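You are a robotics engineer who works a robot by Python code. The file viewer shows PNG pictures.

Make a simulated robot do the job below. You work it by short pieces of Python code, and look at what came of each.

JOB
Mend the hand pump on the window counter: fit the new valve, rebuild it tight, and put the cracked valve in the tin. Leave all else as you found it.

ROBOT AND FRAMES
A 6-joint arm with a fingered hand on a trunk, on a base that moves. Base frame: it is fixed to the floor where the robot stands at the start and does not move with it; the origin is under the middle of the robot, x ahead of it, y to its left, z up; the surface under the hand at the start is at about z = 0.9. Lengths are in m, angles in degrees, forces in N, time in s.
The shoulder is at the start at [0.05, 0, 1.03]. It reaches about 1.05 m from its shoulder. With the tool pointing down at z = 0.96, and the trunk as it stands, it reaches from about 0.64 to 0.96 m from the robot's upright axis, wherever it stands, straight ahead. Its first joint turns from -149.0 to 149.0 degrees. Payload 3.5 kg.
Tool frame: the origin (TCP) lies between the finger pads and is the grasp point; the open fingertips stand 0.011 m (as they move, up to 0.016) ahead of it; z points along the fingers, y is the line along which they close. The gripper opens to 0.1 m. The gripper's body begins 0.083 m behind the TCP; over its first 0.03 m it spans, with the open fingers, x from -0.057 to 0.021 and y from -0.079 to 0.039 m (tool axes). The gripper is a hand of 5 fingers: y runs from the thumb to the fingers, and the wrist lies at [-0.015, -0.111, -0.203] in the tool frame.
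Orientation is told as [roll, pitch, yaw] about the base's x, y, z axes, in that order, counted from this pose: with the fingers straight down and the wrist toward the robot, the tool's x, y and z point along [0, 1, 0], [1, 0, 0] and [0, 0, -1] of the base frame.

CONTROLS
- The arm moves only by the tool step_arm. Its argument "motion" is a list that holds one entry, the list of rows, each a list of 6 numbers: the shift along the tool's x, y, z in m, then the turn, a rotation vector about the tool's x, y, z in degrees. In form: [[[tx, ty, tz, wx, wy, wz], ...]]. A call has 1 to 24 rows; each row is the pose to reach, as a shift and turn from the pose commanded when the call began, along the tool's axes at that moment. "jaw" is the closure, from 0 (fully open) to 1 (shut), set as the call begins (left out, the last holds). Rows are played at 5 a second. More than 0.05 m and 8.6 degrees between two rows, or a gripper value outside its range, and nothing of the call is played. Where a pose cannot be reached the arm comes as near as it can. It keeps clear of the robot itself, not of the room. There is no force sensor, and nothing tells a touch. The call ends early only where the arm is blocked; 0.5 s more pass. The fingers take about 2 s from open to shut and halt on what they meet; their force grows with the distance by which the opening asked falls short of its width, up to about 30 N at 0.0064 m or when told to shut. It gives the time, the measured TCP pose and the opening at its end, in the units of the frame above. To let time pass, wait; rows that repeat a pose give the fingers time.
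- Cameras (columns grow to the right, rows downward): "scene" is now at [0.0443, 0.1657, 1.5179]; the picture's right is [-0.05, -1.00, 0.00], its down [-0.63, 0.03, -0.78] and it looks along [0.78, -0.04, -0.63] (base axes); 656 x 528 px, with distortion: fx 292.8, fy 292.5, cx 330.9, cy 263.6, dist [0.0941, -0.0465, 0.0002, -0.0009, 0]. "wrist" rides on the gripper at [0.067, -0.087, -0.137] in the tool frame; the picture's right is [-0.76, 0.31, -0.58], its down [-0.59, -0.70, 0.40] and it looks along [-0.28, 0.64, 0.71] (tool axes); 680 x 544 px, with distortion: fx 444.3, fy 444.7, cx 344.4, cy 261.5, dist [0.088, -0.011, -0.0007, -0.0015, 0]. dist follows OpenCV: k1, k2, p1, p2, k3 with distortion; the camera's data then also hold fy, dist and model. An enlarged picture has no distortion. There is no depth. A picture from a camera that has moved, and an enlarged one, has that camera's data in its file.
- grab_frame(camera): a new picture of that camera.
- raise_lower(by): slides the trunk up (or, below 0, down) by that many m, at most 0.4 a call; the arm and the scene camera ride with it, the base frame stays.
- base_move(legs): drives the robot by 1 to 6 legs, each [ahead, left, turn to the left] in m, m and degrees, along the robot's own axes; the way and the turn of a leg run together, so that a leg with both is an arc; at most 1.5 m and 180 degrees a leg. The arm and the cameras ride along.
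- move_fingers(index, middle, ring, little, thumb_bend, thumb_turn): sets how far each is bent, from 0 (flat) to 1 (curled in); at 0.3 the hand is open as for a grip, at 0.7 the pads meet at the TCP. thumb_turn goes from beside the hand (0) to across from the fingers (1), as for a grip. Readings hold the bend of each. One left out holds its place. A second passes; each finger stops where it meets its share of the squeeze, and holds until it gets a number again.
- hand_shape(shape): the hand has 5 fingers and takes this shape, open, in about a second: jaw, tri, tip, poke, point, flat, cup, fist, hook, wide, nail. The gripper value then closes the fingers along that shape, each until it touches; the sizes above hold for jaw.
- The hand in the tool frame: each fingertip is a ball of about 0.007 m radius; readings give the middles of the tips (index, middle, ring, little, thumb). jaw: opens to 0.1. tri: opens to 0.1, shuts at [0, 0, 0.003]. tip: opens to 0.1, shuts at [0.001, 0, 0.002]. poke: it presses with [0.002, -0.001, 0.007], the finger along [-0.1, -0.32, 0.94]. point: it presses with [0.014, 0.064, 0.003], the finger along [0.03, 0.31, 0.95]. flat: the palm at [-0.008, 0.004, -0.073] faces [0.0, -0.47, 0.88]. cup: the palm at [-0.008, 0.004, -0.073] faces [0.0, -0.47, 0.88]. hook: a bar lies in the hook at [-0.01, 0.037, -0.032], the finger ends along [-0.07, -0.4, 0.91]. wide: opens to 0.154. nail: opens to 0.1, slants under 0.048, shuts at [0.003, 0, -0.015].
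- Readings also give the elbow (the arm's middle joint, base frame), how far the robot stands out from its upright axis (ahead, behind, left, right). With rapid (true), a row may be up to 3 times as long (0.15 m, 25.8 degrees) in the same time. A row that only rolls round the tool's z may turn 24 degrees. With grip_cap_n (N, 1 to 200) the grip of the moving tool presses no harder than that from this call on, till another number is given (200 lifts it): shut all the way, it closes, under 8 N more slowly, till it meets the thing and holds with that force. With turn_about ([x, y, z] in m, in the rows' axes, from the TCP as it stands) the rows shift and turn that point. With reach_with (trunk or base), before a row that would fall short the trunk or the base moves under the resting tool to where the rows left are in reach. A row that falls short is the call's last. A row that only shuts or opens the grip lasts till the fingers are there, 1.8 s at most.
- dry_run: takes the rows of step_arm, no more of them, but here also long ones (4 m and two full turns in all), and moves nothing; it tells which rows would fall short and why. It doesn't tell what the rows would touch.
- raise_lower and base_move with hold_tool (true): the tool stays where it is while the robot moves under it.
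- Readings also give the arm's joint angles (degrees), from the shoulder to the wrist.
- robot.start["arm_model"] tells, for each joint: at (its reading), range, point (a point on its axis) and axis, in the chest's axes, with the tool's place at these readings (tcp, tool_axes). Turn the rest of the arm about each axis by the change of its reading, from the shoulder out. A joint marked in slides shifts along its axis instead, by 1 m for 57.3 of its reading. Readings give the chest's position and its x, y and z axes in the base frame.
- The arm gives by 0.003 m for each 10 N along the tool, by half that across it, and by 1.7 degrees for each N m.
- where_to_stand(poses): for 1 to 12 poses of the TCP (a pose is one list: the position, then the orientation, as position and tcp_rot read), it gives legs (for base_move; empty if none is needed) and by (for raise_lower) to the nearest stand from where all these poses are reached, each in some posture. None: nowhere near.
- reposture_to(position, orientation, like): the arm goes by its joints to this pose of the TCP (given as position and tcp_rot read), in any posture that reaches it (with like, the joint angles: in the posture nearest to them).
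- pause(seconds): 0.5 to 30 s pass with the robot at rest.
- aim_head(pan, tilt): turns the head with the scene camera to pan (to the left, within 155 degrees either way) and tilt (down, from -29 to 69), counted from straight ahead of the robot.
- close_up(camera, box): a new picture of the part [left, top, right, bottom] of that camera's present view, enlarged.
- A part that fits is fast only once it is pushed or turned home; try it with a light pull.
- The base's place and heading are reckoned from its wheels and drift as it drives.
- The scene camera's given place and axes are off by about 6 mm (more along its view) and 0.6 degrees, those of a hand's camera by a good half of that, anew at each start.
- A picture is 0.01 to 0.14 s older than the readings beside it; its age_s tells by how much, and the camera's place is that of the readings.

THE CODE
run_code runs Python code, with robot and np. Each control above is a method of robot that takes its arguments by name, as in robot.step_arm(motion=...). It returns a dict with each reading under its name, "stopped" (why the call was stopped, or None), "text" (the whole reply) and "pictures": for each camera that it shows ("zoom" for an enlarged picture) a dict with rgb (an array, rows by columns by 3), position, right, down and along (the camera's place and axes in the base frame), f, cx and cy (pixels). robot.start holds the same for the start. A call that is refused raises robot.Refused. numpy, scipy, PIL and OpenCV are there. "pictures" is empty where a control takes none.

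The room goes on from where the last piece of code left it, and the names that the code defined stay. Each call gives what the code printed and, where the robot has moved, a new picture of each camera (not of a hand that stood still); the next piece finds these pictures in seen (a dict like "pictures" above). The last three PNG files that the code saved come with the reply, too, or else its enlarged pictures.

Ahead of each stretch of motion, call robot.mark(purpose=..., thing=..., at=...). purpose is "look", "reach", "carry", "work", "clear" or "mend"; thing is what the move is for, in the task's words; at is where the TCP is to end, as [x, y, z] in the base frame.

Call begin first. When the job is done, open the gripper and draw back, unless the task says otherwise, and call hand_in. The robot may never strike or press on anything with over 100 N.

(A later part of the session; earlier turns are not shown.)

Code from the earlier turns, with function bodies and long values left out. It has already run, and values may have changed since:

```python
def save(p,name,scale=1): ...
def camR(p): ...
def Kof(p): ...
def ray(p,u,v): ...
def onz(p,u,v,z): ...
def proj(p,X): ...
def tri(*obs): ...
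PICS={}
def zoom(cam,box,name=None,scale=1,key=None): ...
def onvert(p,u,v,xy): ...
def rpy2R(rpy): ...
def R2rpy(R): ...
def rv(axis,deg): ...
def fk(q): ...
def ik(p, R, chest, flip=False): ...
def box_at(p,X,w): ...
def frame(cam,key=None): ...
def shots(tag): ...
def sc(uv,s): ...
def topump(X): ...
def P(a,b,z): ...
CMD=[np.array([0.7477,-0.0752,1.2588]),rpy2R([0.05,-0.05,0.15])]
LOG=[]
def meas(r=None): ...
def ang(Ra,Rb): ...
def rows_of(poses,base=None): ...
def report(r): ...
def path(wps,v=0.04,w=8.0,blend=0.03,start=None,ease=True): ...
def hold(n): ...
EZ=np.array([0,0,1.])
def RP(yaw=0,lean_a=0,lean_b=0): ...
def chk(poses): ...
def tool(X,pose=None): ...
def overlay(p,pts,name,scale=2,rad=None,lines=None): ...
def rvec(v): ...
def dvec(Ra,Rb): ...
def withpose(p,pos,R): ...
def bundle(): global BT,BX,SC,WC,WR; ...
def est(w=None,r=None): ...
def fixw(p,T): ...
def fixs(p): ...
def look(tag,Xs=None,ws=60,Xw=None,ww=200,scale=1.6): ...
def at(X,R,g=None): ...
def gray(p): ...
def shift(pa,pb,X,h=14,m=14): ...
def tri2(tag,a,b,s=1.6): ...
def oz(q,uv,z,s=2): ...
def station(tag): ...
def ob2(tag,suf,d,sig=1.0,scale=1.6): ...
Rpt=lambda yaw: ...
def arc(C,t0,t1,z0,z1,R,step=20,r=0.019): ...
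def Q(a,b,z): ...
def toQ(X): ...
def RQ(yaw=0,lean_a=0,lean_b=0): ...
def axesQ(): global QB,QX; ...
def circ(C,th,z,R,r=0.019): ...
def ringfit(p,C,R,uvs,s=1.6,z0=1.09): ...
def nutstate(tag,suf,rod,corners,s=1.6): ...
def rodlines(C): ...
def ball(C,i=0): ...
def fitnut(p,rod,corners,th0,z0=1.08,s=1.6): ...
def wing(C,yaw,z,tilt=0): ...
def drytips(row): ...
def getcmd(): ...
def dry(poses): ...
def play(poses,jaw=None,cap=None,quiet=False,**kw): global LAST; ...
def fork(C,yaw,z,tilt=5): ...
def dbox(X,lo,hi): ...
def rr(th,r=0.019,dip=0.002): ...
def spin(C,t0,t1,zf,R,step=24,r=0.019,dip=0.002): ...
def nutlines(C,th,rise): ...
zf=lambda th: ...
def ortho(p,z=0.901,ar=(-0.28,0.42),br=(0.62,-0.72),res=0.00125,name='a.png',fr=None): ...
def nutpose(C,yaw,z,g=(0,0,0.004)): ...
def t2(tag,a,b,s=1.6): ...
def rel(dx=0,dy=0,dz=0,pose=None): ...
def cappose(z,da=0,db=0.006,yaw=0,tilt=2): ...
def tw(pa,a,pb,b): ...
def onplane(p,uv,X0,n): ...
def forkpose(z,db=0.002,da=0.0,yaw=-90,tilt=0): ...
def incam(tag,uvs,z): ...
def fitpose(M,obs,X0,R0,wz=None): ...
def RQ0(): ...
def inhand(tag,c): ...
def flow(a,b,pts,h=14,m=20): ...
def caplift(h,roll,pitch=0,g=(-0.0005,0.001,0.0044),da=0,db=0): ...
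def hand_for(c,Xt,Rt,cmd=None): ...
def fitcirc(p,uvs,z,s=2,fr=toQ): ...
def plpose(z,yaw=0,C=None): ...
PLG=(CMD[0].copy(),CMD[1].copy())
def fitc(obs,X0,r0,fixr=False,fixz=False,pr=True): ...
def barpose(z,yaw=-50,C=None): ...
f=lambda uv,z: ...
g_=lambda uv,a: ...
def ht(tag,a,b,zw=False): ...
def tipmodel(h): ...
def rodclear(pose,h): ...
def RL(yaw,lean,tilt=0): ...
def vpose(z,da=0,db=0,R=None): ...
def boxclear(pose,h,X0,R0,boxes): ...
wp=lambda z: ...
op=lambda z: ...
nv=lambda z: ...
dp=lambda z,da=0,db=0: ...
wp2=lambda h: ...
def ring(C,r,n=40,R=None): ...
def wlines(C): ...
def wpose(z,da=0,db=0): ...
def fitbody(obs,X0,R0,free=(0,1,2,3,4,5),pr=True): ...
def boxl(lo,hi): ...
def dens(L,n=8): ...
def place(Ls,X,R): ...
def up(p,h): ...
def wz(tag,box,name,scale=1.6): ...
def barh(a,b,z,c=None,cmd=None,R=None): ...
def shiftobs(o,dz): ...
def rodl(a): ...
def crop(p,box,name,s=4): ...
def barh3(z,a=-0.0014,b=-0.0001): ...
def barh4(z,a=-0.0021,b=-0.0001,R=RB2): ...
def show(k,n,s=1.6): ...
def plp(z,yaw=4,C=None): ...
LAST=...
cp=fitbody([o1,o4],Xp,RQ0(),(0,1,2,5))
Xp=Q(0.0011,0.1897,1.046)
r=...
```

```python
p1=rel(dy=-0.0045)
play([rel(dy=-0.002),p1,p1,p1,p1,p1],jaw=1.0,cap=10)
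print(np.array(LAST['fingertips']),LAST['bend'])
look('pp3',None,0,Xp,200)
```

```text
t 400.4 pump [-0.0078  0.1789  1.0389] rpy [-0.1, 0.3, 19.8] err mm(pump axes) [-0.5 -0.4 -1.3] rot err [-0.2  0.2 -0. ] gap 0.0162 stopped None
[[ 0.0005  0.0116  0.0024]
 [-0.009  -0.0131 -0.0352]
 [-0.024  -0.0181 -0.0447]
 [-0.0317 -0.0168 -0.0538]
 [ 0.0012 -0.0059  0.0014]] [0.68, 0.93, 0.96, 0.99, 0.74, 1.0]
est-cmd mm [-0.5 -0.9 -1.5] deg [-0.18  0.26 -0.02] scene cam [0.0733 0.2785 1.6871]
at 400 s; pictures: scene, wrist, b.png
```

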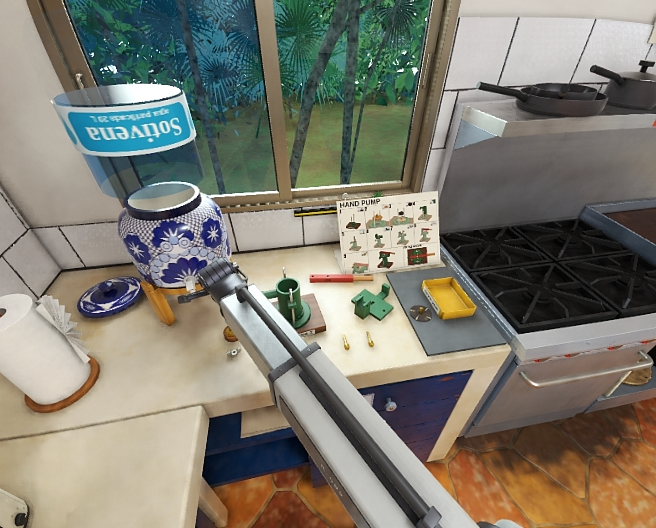

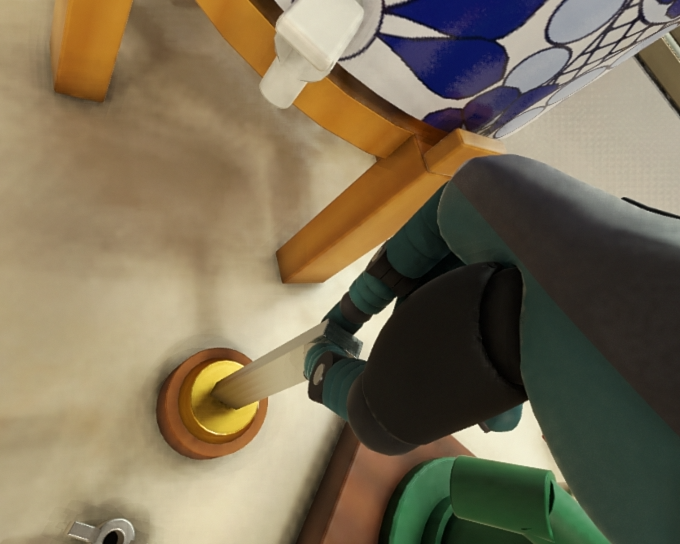

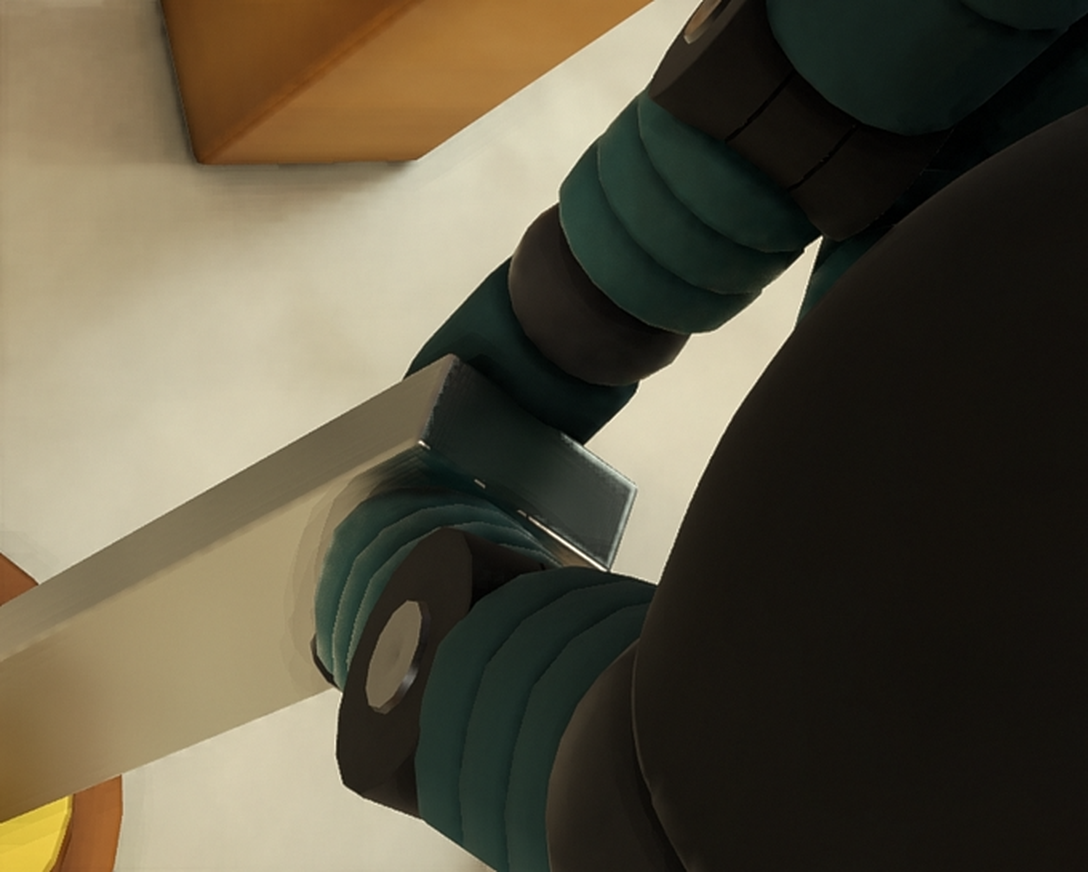

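```python
robot.mark(purpose='carry',thing='plunger',at=[float(x) for x in PLG[0]])
play(hold(2)+path([up(CMD,0.035)],v=0.009))
print(np.array(LAST['fingertips']),LAST['bend'])
look('pp4',Q(0,0.19,0.95),25,Q(0,0.19,1.0),260)
```

```text
t 402.3 pump [-0.0056  0.1789  1.0737] rpy [-0.1, 0.3, 19.8] err mm(pump axes) [ 1.7 -0.4 -1.5] rot err [-0.2  0.2 -0. ] gap 0.0065 stopped None
[[ 0.0004  0.0102  0.0028]
 [-0.0077 -0.0152 -0.0484]
 [-0.0231 -0.0191 -0.0549]
 [-0.0321 -0.0177 -0.0634]
 [ 0.001  -0.006   0.0024]] [0.67, 1.0, 1.0, 1.0, 0.71, 1.0]
est-cmd mm [ 1.2 -1.5 -0.2] deg [-0.2   0.26 -0.02] scene cam [0.0733 0.2785 1.6871]
at 402 s; pictures: scene, wrist, a.png, b.png
```

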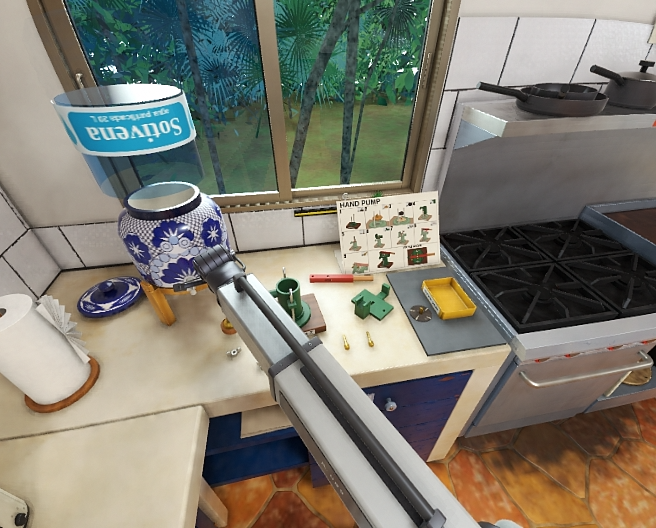

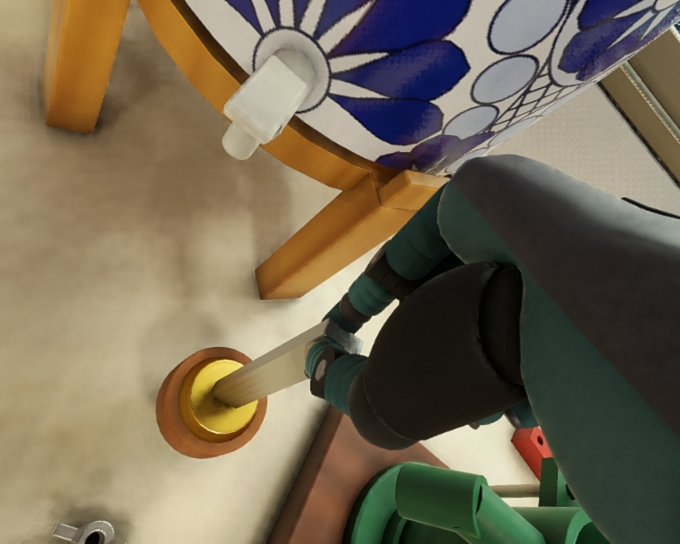

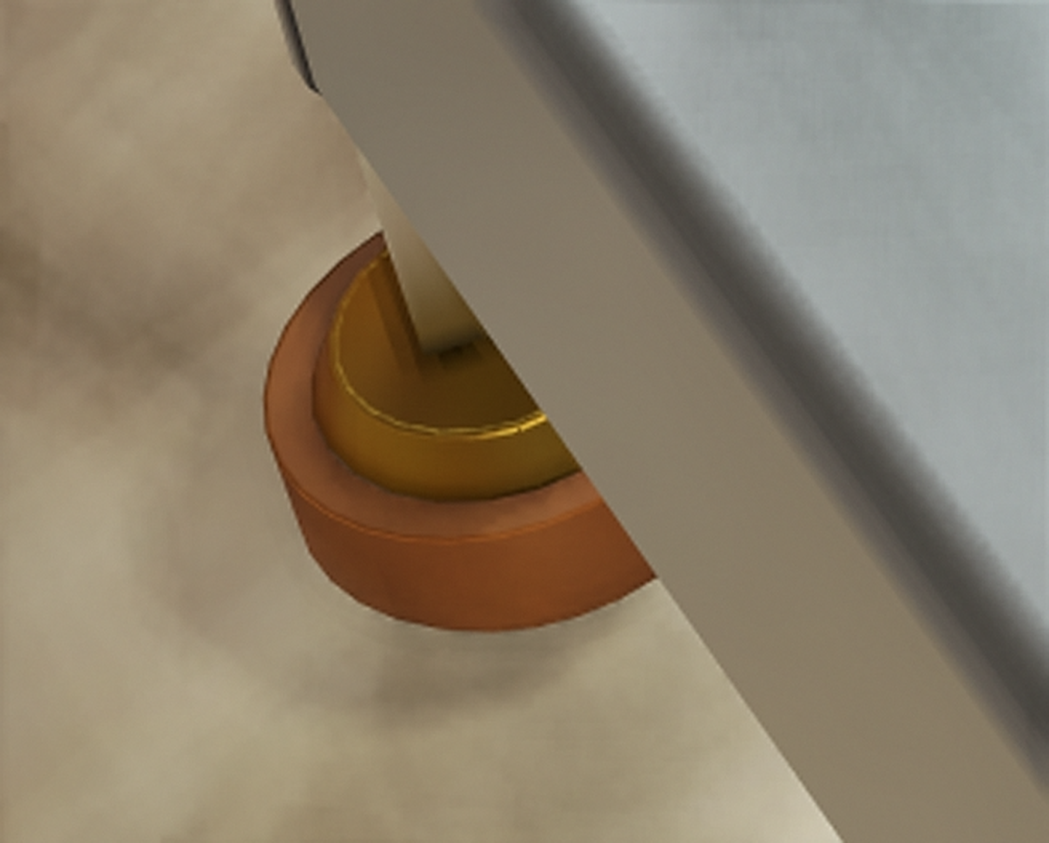

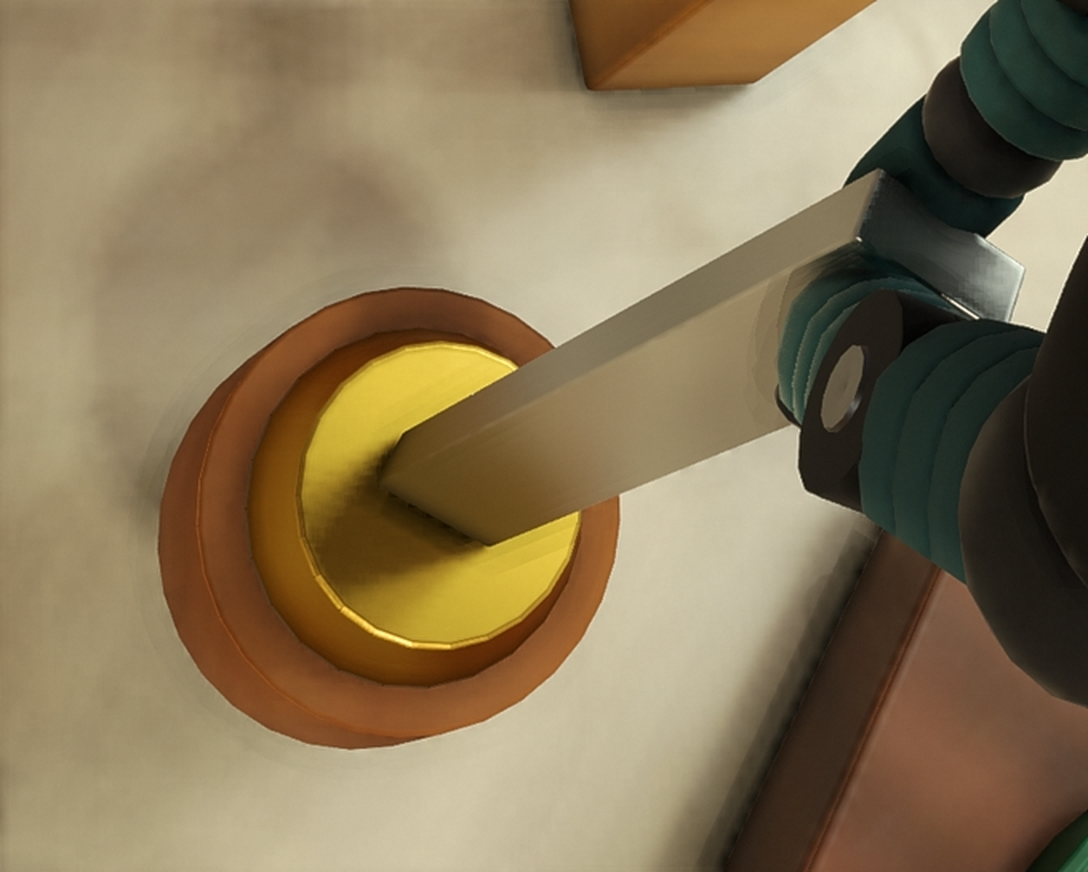

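```python
def moved(c,T1,T2): D=T2[1]@T1[1].T;return (T2[0]+D@(c[0]-T1[0]),D@c[1])
cp4=moved(cp,PICS['pp3_w']['T'],PICS['pp4_w']['T'])
# use the commanded pose as the reference, errors of tracking are measured again at the hover
cp4c=moved(cp,PICS['pp3_w']['T'],CMD);C4=(CMD[0].copy(),CMD[1].copy())
RB=rv(EZ,-0.5)@RQ0()
def plh(a,b,z): return hand_for(cp4c,Q(a,b,z),RB,C4)
pp=path([hand_for(cp4c,Q(0,0.185,1.225),cp4c[1],C4),plh(0,0.04,1.238),plh(0,-0.001,1.235),plh(0,-0.001,1.221)],v=0.026,blend=[0.03,0.02,0.008])
for p in pp: print(toQ(p[0]))
play(pp)
look('pp5',Q(0,0,1.085),32,Q(0,0,1.08),200)
```

```text
[-0.0034  0.1888  1.0886]
[-0.0035  0.1879  1.1128]
[-0.0036  0.187   1.1371]
[-0.0036  0.186   1.1614]
[-0.0037  0.1851  1.1857]
[-0.0038  0.1785  1.2086]
[-0.0038  0.1576  1.2198]
[-0.0038  0.1334  1.2221]
[-0.0039  0.1093  1.2243]
[-0.0039  0.0851  1.2265]
[-0.0039  0.0609  1.2286]
[-0.0039  0.0366  1.2298]
[-0.0039  0.0123  1.2286]
[-0.0039 -0.0016  1.2221]
[-0.0039 -0.0017  1.2136]
t 405.7 pump [ 0.0191 -0.01    1.2132] rpy [-0.1, 0.1, 14.1] err mm(pump axes) [ 0.5 -0.  -0.4] rot err [ 0.1 -0.2 -0. ] gap 0.0062 stopped None
est-cmd mm [ 0.5 -0.6  0.4] deg [ 0.03 -0.14  0.03] scene cam [0.0735 0.2779 1.6871]
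at 406 s; pictures: scene, wrist, a.png, b.png
```

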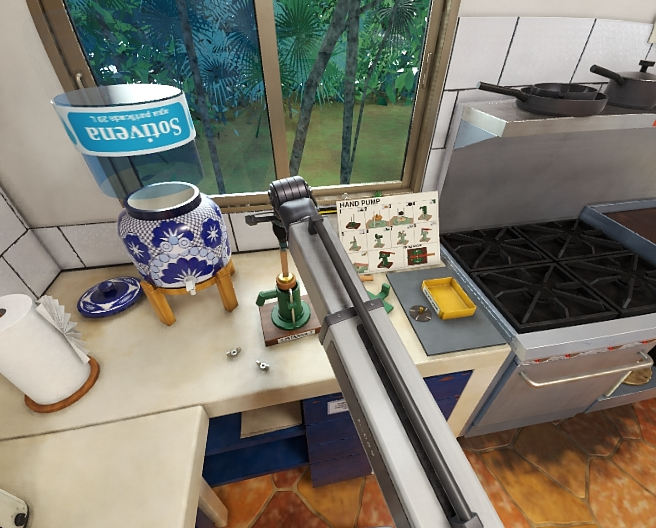

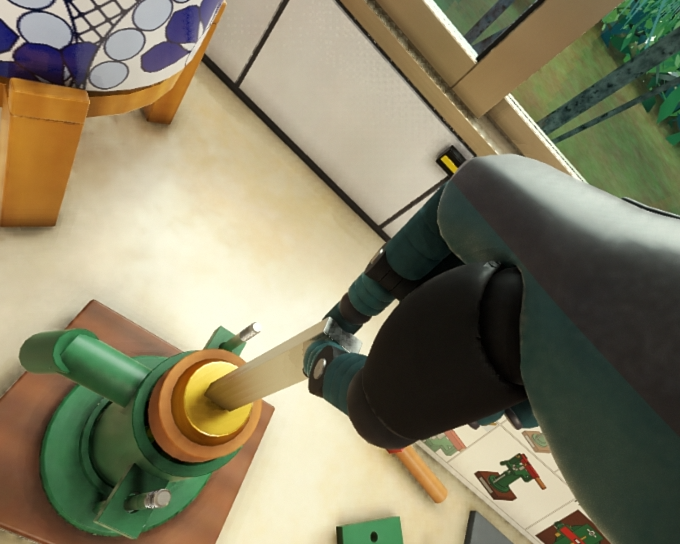

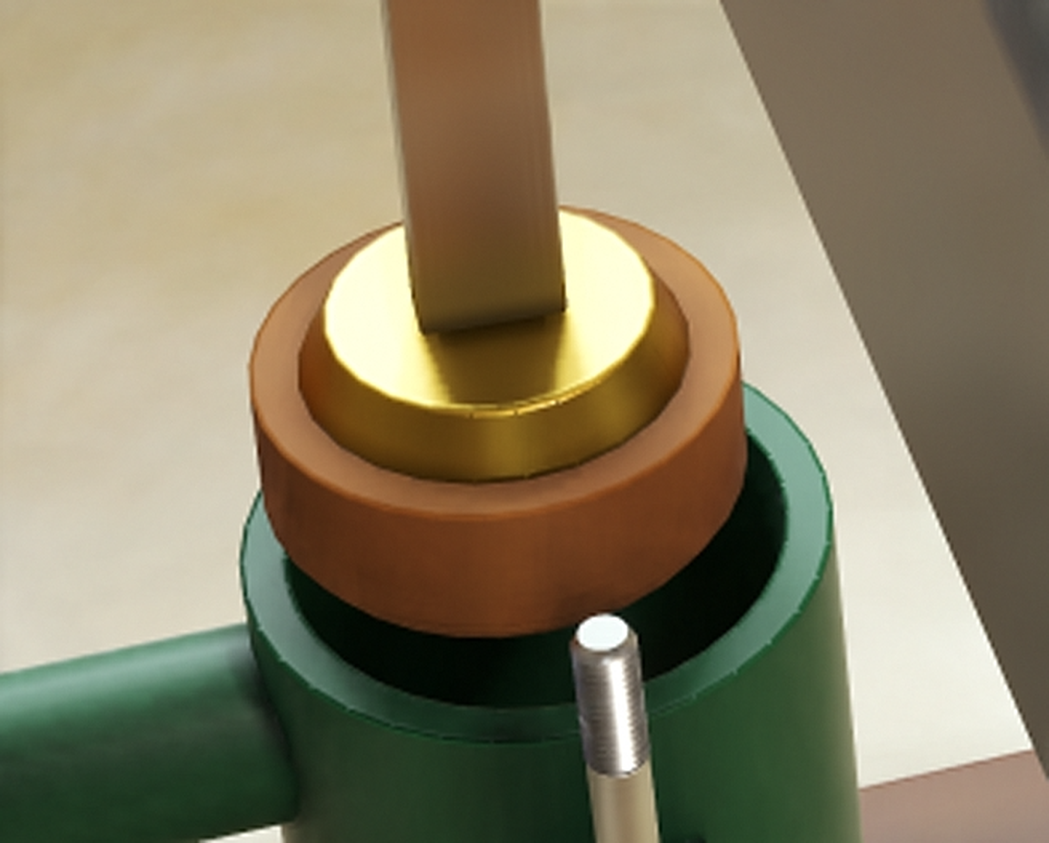

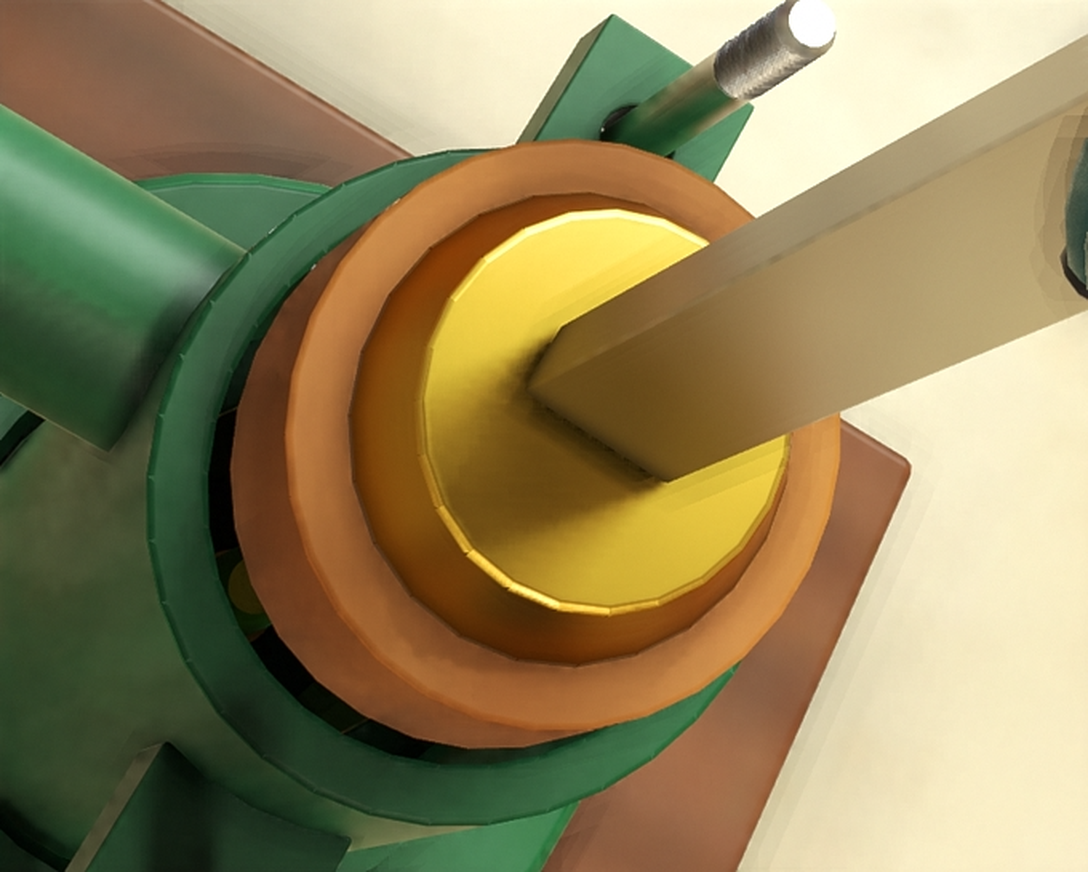

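```python
S,W=PICS['pp5_sz'],PICS['pp5_wz']
Xt,rt=fitc([(S,1.6,[(249,375),(290,280),(600,212),(738,330),(690,440),(480,520),(320,480)]),(W,1.6,[(287,440),(330,280),(440,172),(570,140),(700,176),(838,430),(790,600),(570,729),(400,680)])],Q(0,0,1.098),0.030)
Xf,rf=fitc([(S,1.6,[(275,540),(330,592),(400,628),(480,638),(560,628),(680,575),(735,505)]),(W,1.6,[(231,460),(245,560),(300,675),(400,735),(500,748),(260,335)])],Q(0,0,1.077),0.029)
Xr,rr=fitc([(S,1.6,[(286,570),(330,650),(420,697),(510,708),(680,668),(770,580),(787,510),(760,442)]),(W,1.6,[(208,500),(222,400),(225,590),(290,695),(370,747),(420,760)])],Q(0,0,1.066),0.031,True,True)
Xr2,rr=fitc([(S,1.6,[(241,570),(510,742),(833,510),(790,410)]),(W,1.6,[(147,500),(180,335),(300,212),(430,153),(220,720),(400,823),(600,790)])],Q(0,0,1.066),0.0367,True,True)
for v in (S,W):
    pass
fitc([(S,1.6,[(275,540),(330,592),(400,628),(480,638),(560,628),(680,575),(735,505)])],Xf,rf,True,True);fitc([(W,1.6,[(231,460),(245,560),(300,675),(400,735),(500,748),(260,335)])],Xf,rf,True,True)
fitc([(S,1.6,[(286,570),(330,650),(420,697),(510,708),(680,668),(770,580),(787,510),(760,442)])],Xr,.031,True,True);fitc([(W,1.6,[(208,500),(222,400),(225,590),(290,695),(370,747),(420,760)])],Xr,.031,True,True)
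A=onz(W,*sc((530,392),1.6),1.107);B=onz(W,*sc((668,484),1.6),1.107);d=toQ(B)-toQ(A);print('yaw',np.degrees(np.arctan2(d[0],-d[1])))
A=onz(S,*sc((421,335),1.6),1.107);B=onz(S,*sc((566,310),1.6),1.107);d=toQ(B)-toQ(A);print('yaw',np.degrees(np.arctan2(d[0],-d[1])))
```

```text
Q [-0.0027  0.0018  1.0993] P [ 0.0193 -0.0063  1.0993] r 0.0293 res 1.35
Q [-0.0026  0.002   1.0795] P [ 0.0194 -0.0062  1.0795] r 0.0292 res 1.07
Q [-0.0001 -0.0007  1.066 ] P [ 0.0222 -0.0084  1.066 ] r 0.0310 res 0.58
Q [-0.0006 -0.0008  1.066 ] P [ 0.0218 -0.0086  1.066 ] r 0.0367 res 0.82
Q [-0.0026  0.0025  1.0795] P [ 0.0193 -0.0057  1.0795] r 0.0292 res 0.57
Q [-0.0027  0.0012  1.0795] P [ 0.0194 -0.0069  1.0795] r 0.0292 res 0.54
Q [-0.0001 -0.0005  1.066 ] P [ 0.0222 -0.0083  1.066 ] r 0.0310 res 0.43
Q [-0.0003 -0.0011  1.066 ] P [ 0.0221 -0.0089  1.066 ] r 0.0310 res 0.1
yaw -3.4170382125339365
yaw -3.361166709305809
at 406 s; pictures: none, as the robot has not moved
```

```python
c5=moved(cp,PICS['pp3_w']['T'],PICS['pp5_w']['T']);top=c5[0];print(toQ(top))
zax=top-Q(-0.0026,0.0019,1.0795);zax/=np.linalg.norm(zax);xax=rv(EZ,-3.4)@QX;xax-=zax*(xax@zax);xax/=np.linalg.norm(xax)
c5=(top,np.c_[xax,np.cross(zax,xax),zax]);C5=(CMD[0].copy(),CMD[1].copy())
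def plh(z,a=-0.0002,b=-0.0008): return hand_for(c5,Q(a,b,z),RB,C5)
play(path([plh(1.2185)],v=0.002,w=1.5,ease=False))
play(path([plh(1.197)],v=0.005))
look('pp6',Q(0,0,1.075),32,Q(0,0,1.07),200)
```

```text
[ 0.0004 -0.0017  1.2214]
t 406.8 pump [ 0.0182 -0.0095  1.2116] rpy [-1.7, -1.0, 17.1] err mm(pump axes) [0.  0.1 1. ] rot err [-0.1 -0.1  0.1] gap 0.0062 stopped None
t 408.2 pump [ 0.0161 -0.007   1.1997] rpy [-1.5, -1.6, 17.1] err mm(pump axes) [-2.   2.6 10.6] rot err [ 0.2 -0.6  0.1] gap 0.007 stopped None
est-cmd mm [-2.   2.  10.6] deg [ 0.15 -0.64  0.18] scene cam [0.0701 0.2778 1.6875]
at 408 s; pictures: scene, wrist, a.png, b.png
```

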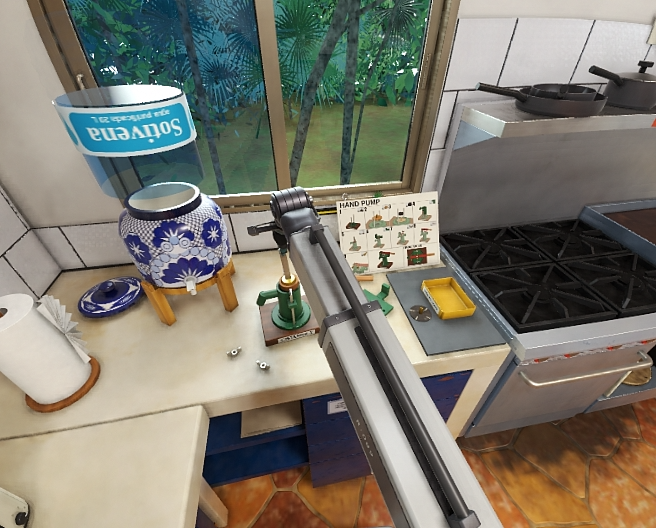

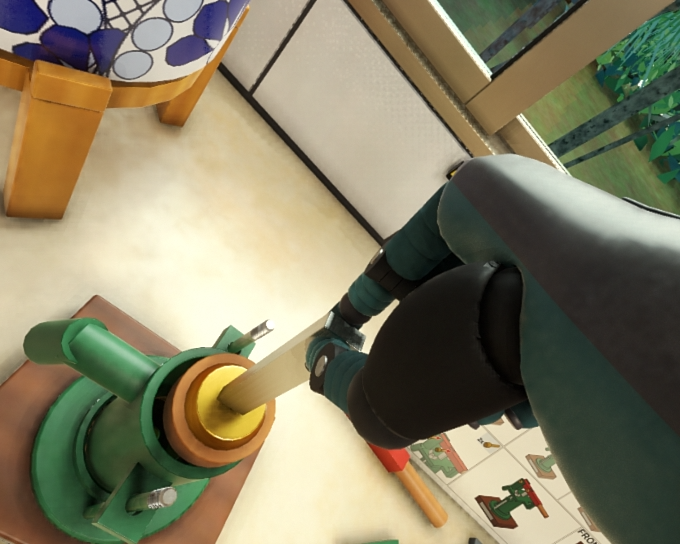

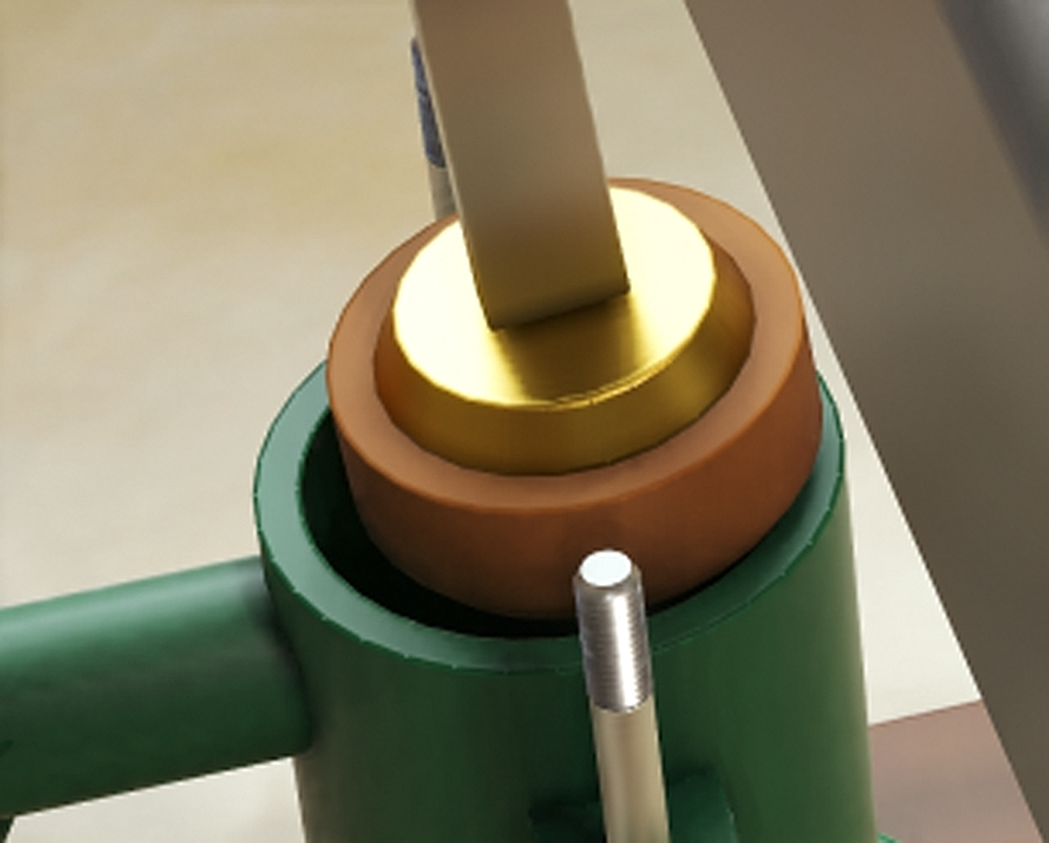

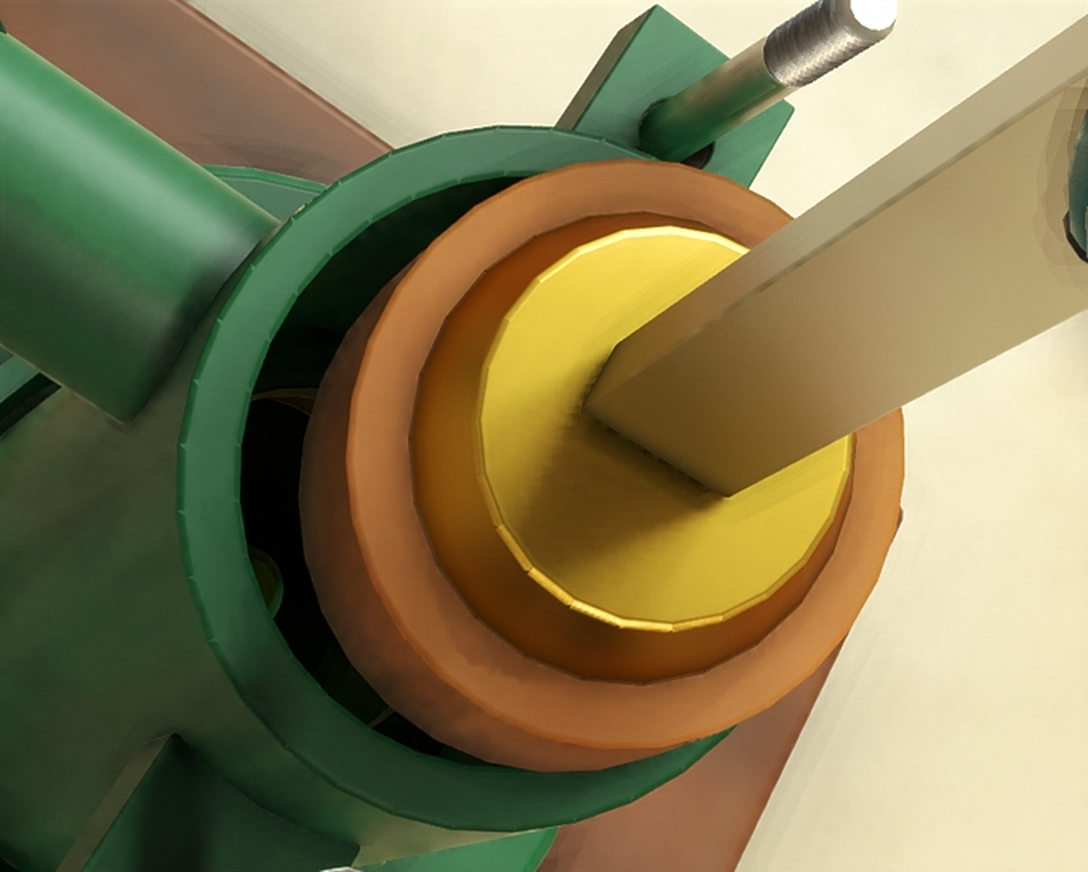

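```python
robot.mark(purpose='mend',thing='plunger',at=[float(x) for x in plh(1.214)[0]])
play(path([plh(1.2135)],v=0.006))
look('pp7',Q(0,0,1.075),32,Q(0,0,1.07),200)
print(np.array(LAST['fingertips'])[[0,4]])
```

```text
t 409.4 pump [ 0.0179 -0.0098  1.2037] rpy [-1.7, -1.0, 17.0] err mm(pump axes) [-0.2 -0.2 -1.9] rot err [-0.1 -0.1 -0. ] gap 0.0049 stopped None
est-cmd mm [-0.4 -0.7 -2. ] deg [-0.12 -0.08  0.06] scene cam [0.0735 0.2778 1.687 ]
[[ 0.0004  0.0102  0.0028]
 [ 0.0014 -0.0038  0.001 ]]
at 409 s; pictures: scene, wrist, a.png, b.png
```

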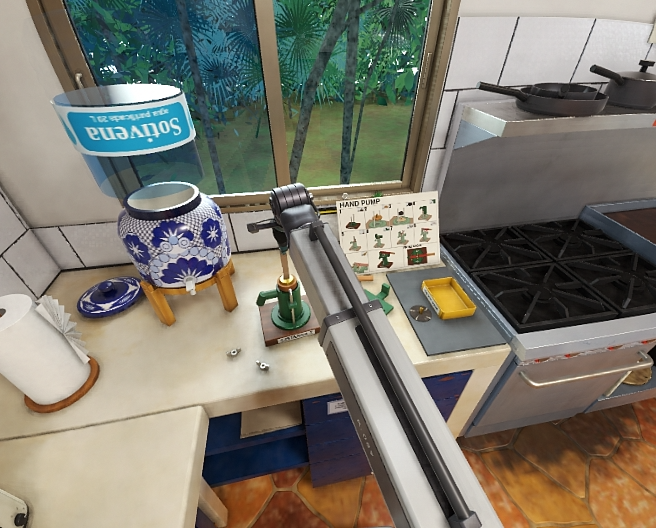

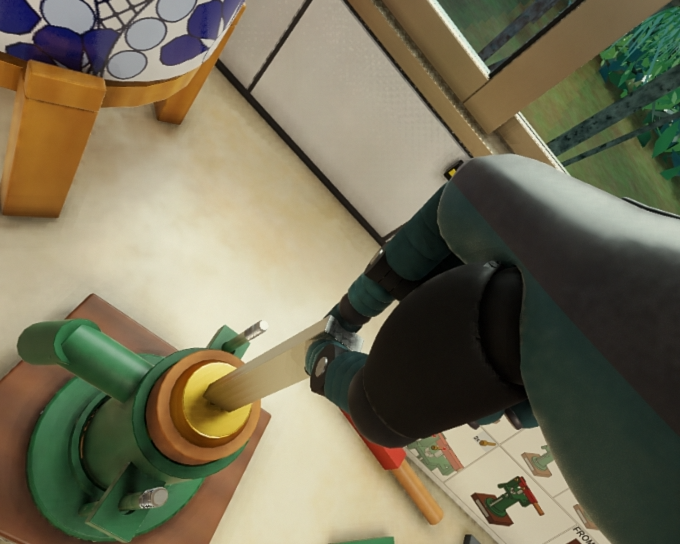

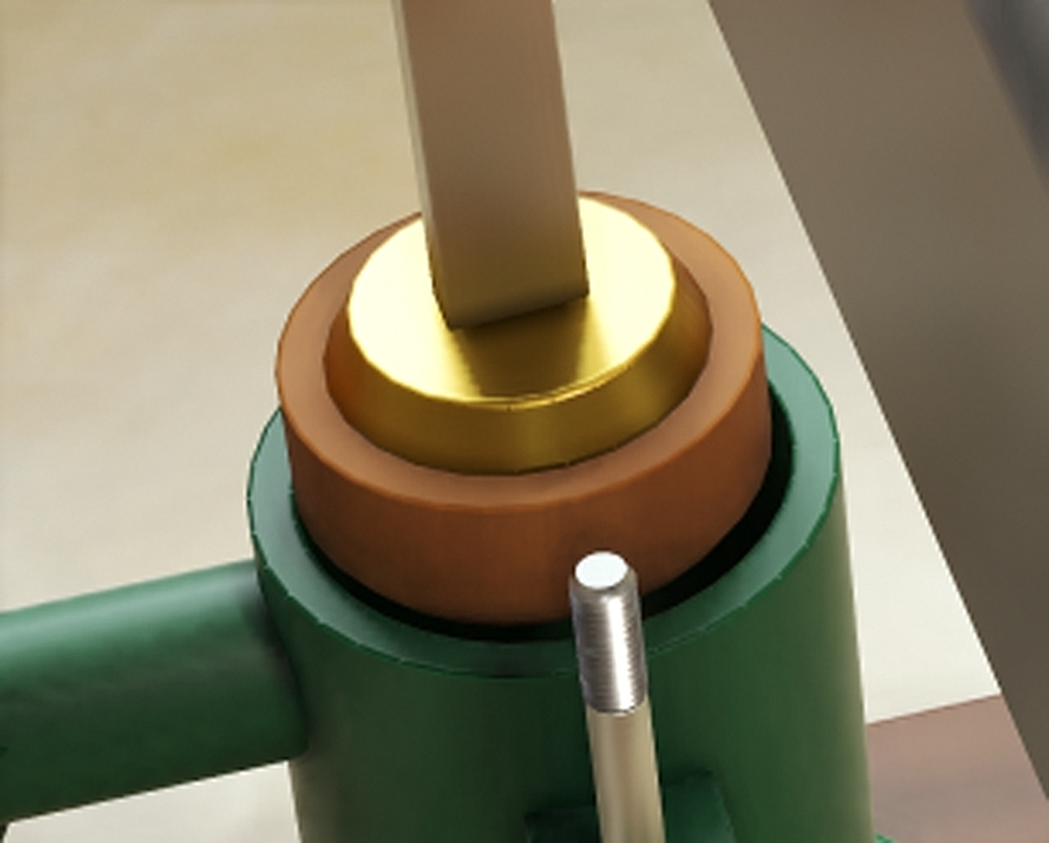

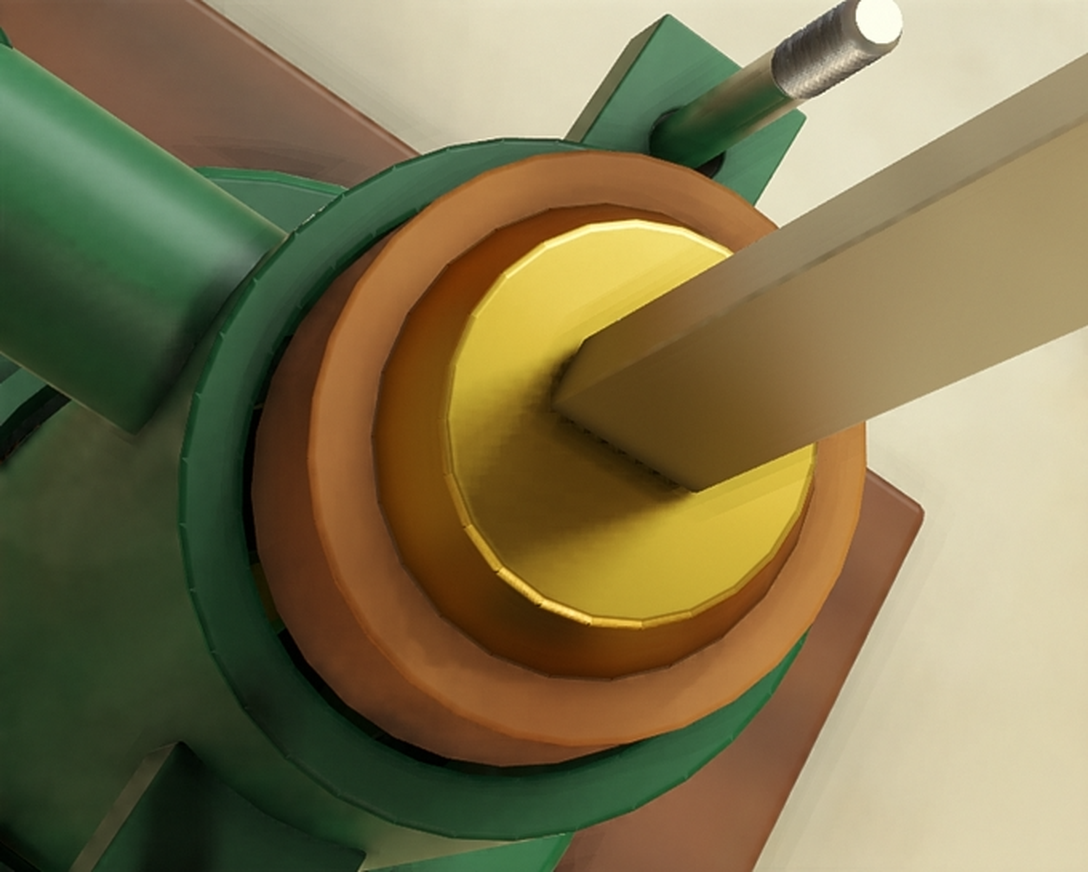

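```python
import time
look('pp8',Q(0,0,1.075),32,Q(0,0,1.07),200)
print(flow(PICS['pp7_wz'],PICS['pp8_wz'],[sc(x,1.6) for x in [(697,490),(555,402),(450,440),(620,622),(878,22)]]))
time.sleep(2)
look('pp9',Q(0,0,1.075),32,Q(0,0,1.07),200)
print(flow(PICS['pp8_wz'],PICS['pp9_wz'],[sc(x,1.6) for x in [(697,490),(555,402),(450,440),(620,622),(878,22)]]))
```

```text
est-cmd mm [-0.4 -0.7 -2. ] deg [-0.12 -0.08  0.06] scene cam [0.0735 0.2778 1.687 ]
[[-0.63  0.06]
 [ 0.07  0.44]
 [ 0.45  6.61]
 [-7.56 -0.47]
 [ 0.08  0.27]]
est-cmd mm [-0.4 -0.7 -2. ] deg [-0.12 -0.08  0.06] scene cam [0.0735 0.2778 1.687 ]
[[ 1.   -0.14]
 [ 0.02 -0.68]
 [-0.45 -7.82]
 [ 5.39  0.2 ]
 [-0.26 -0.51]]
at 409 s; pictures: a.png, b.png
```

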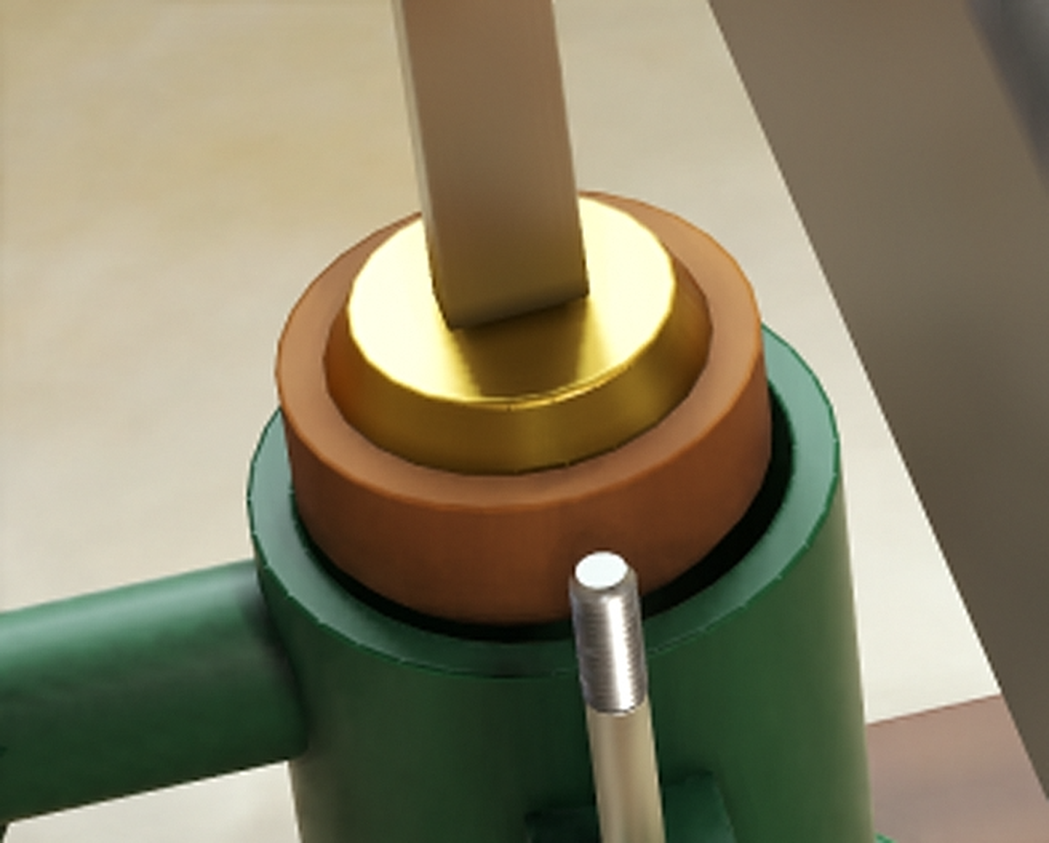

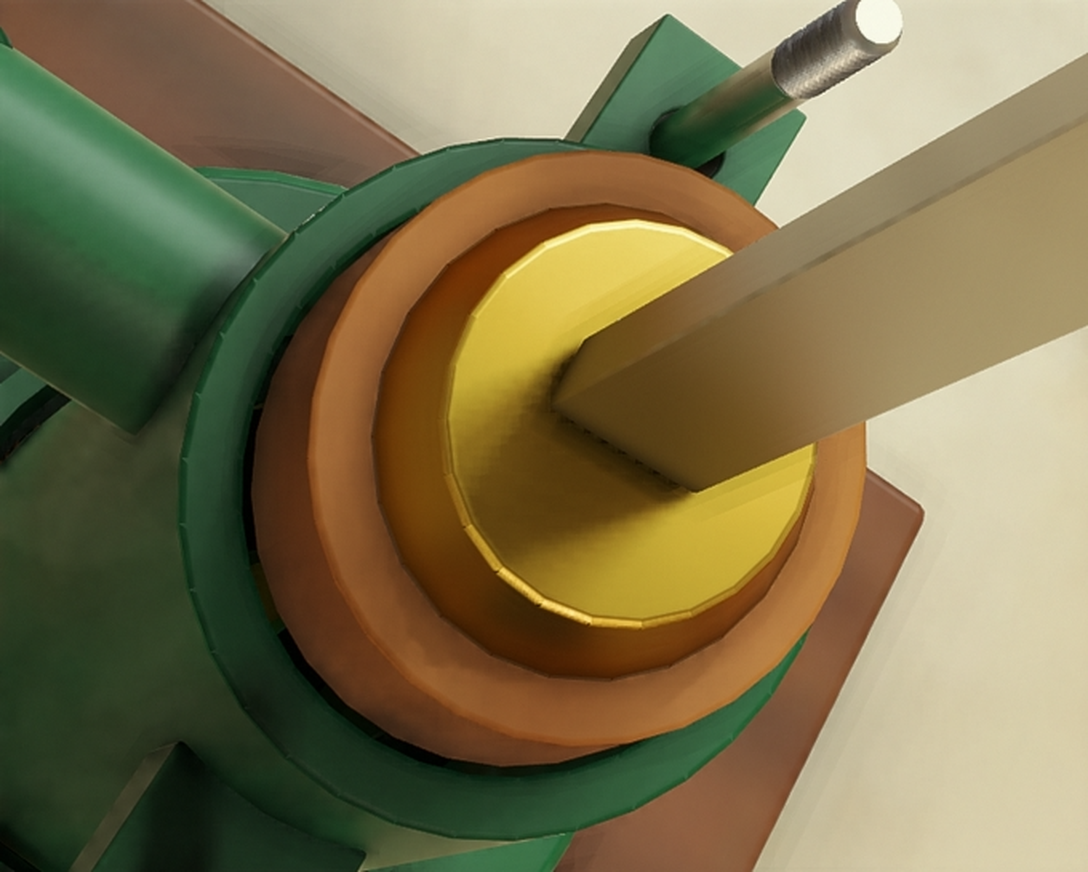

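```python
S,W=PICS['pp9_sz'],PICS['pp9_wz']
Xt,rt=fitc([(S,1.6,[(276,375),(315,275),(600,192),(700,222),(762,320),(715,420),(500,506),(345,470)]),(W,1.6,[(308,460),(350,290),(460,186),(595,151),(720,183),(866,440),(815,615),(590,746),(420,698)])],Q(0,0,1.09),0.0293)
fs=[(300,520),(350,578),(420,612),(500,625),(565,620),(690,570),(765,475)];fw=[(252,490),(264,580),(320,685),(420,750),(510,766),(280,355)]
Xf,rf=fitc([(S,1.6,fs),(W,1.6,fw)],Q(0,0,1.07),0.0292,True)
bs=[(293,520),(335,590),(420,632),(510,643),(680,603),(770,520),(793,445),(775,388)];bw=[(243,490),(256,400),(257,585),(320,700),(400,750),(480,767)]
Xr,rr=fitc([(S,1.6,bs),(W,1.6,bw)],Q(0,0,1.066),0.031,True,True)
for v,f,b in ((S,fs,bs),(W,fw,bw)):
    a1,_=fitc([(v,1.6,f)],Xf,rf,True,True,pr=False);a2,_=fitc([(v,1.6,b)],Xr,.031,True,True,pr=False);print(toQ(a1)-toQ(a2))
```

```text
Q [-0.0038 -0.0001  1.0916] P [ 0.0185 -0.0084  1.0916] r 0.0293 res 0.67
Q [-0.0031 -0.0002  1.0711] P [ 0.0192 -0.0084  1.0711] r 0.0292 res 0.86
Q [-0.0002 -0.0014  1.066 ] P [ 0.0222 -0.0092  1.066 ] r 0.0310 res 0.94
[-0.0034  0.0014  0.0051]
[-0.0024  0.0014  0.0051]
at 409 s; pictures: none, as the robot has not moved
```

```python
robot.mark(purpose='carry',thing='plunger',at=[float(x) for x in PLG[0]])
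def qs(p,da=0,db=0,dz=0): return (p[0]+da*QX+db*QB+dz*EZ,p[1])
p0=(CMD[0].copy(),CMD[1].copy())
play([qs(p0,0.0012,-0.0006,0),qs(p0,0.0026,-0.0013,-0.0005),qs(p0,0.0028,-0.0014,-0.002),qs(p0,0.0028,-0.0014,-0.0045),qs(p0,0.0028,-0.0014,-0.007),qs(p0,0.0028,-0.0014,-0.0095)])
look('pp10',Q(0,0,1.075),32,Q(0,0,1.07),200)
```

```text
t 410.8 pump [ 0.0191 -0.0103  1.2019] rpy [-1.6, -1.3, 17.0] err mm(pump axes) [-2.   0.3  5.8] rot err [ 0.1 -0.4 -0. ] gap 0.0049 stopped None
est-cmd mm [-1.7  0.   5.6] deg [ 0.   -0.4   0.09] scene cam [0.0711 0.2771 1.6875]
at 411 s; pictures: scene, wrist, a.png, b.png
```

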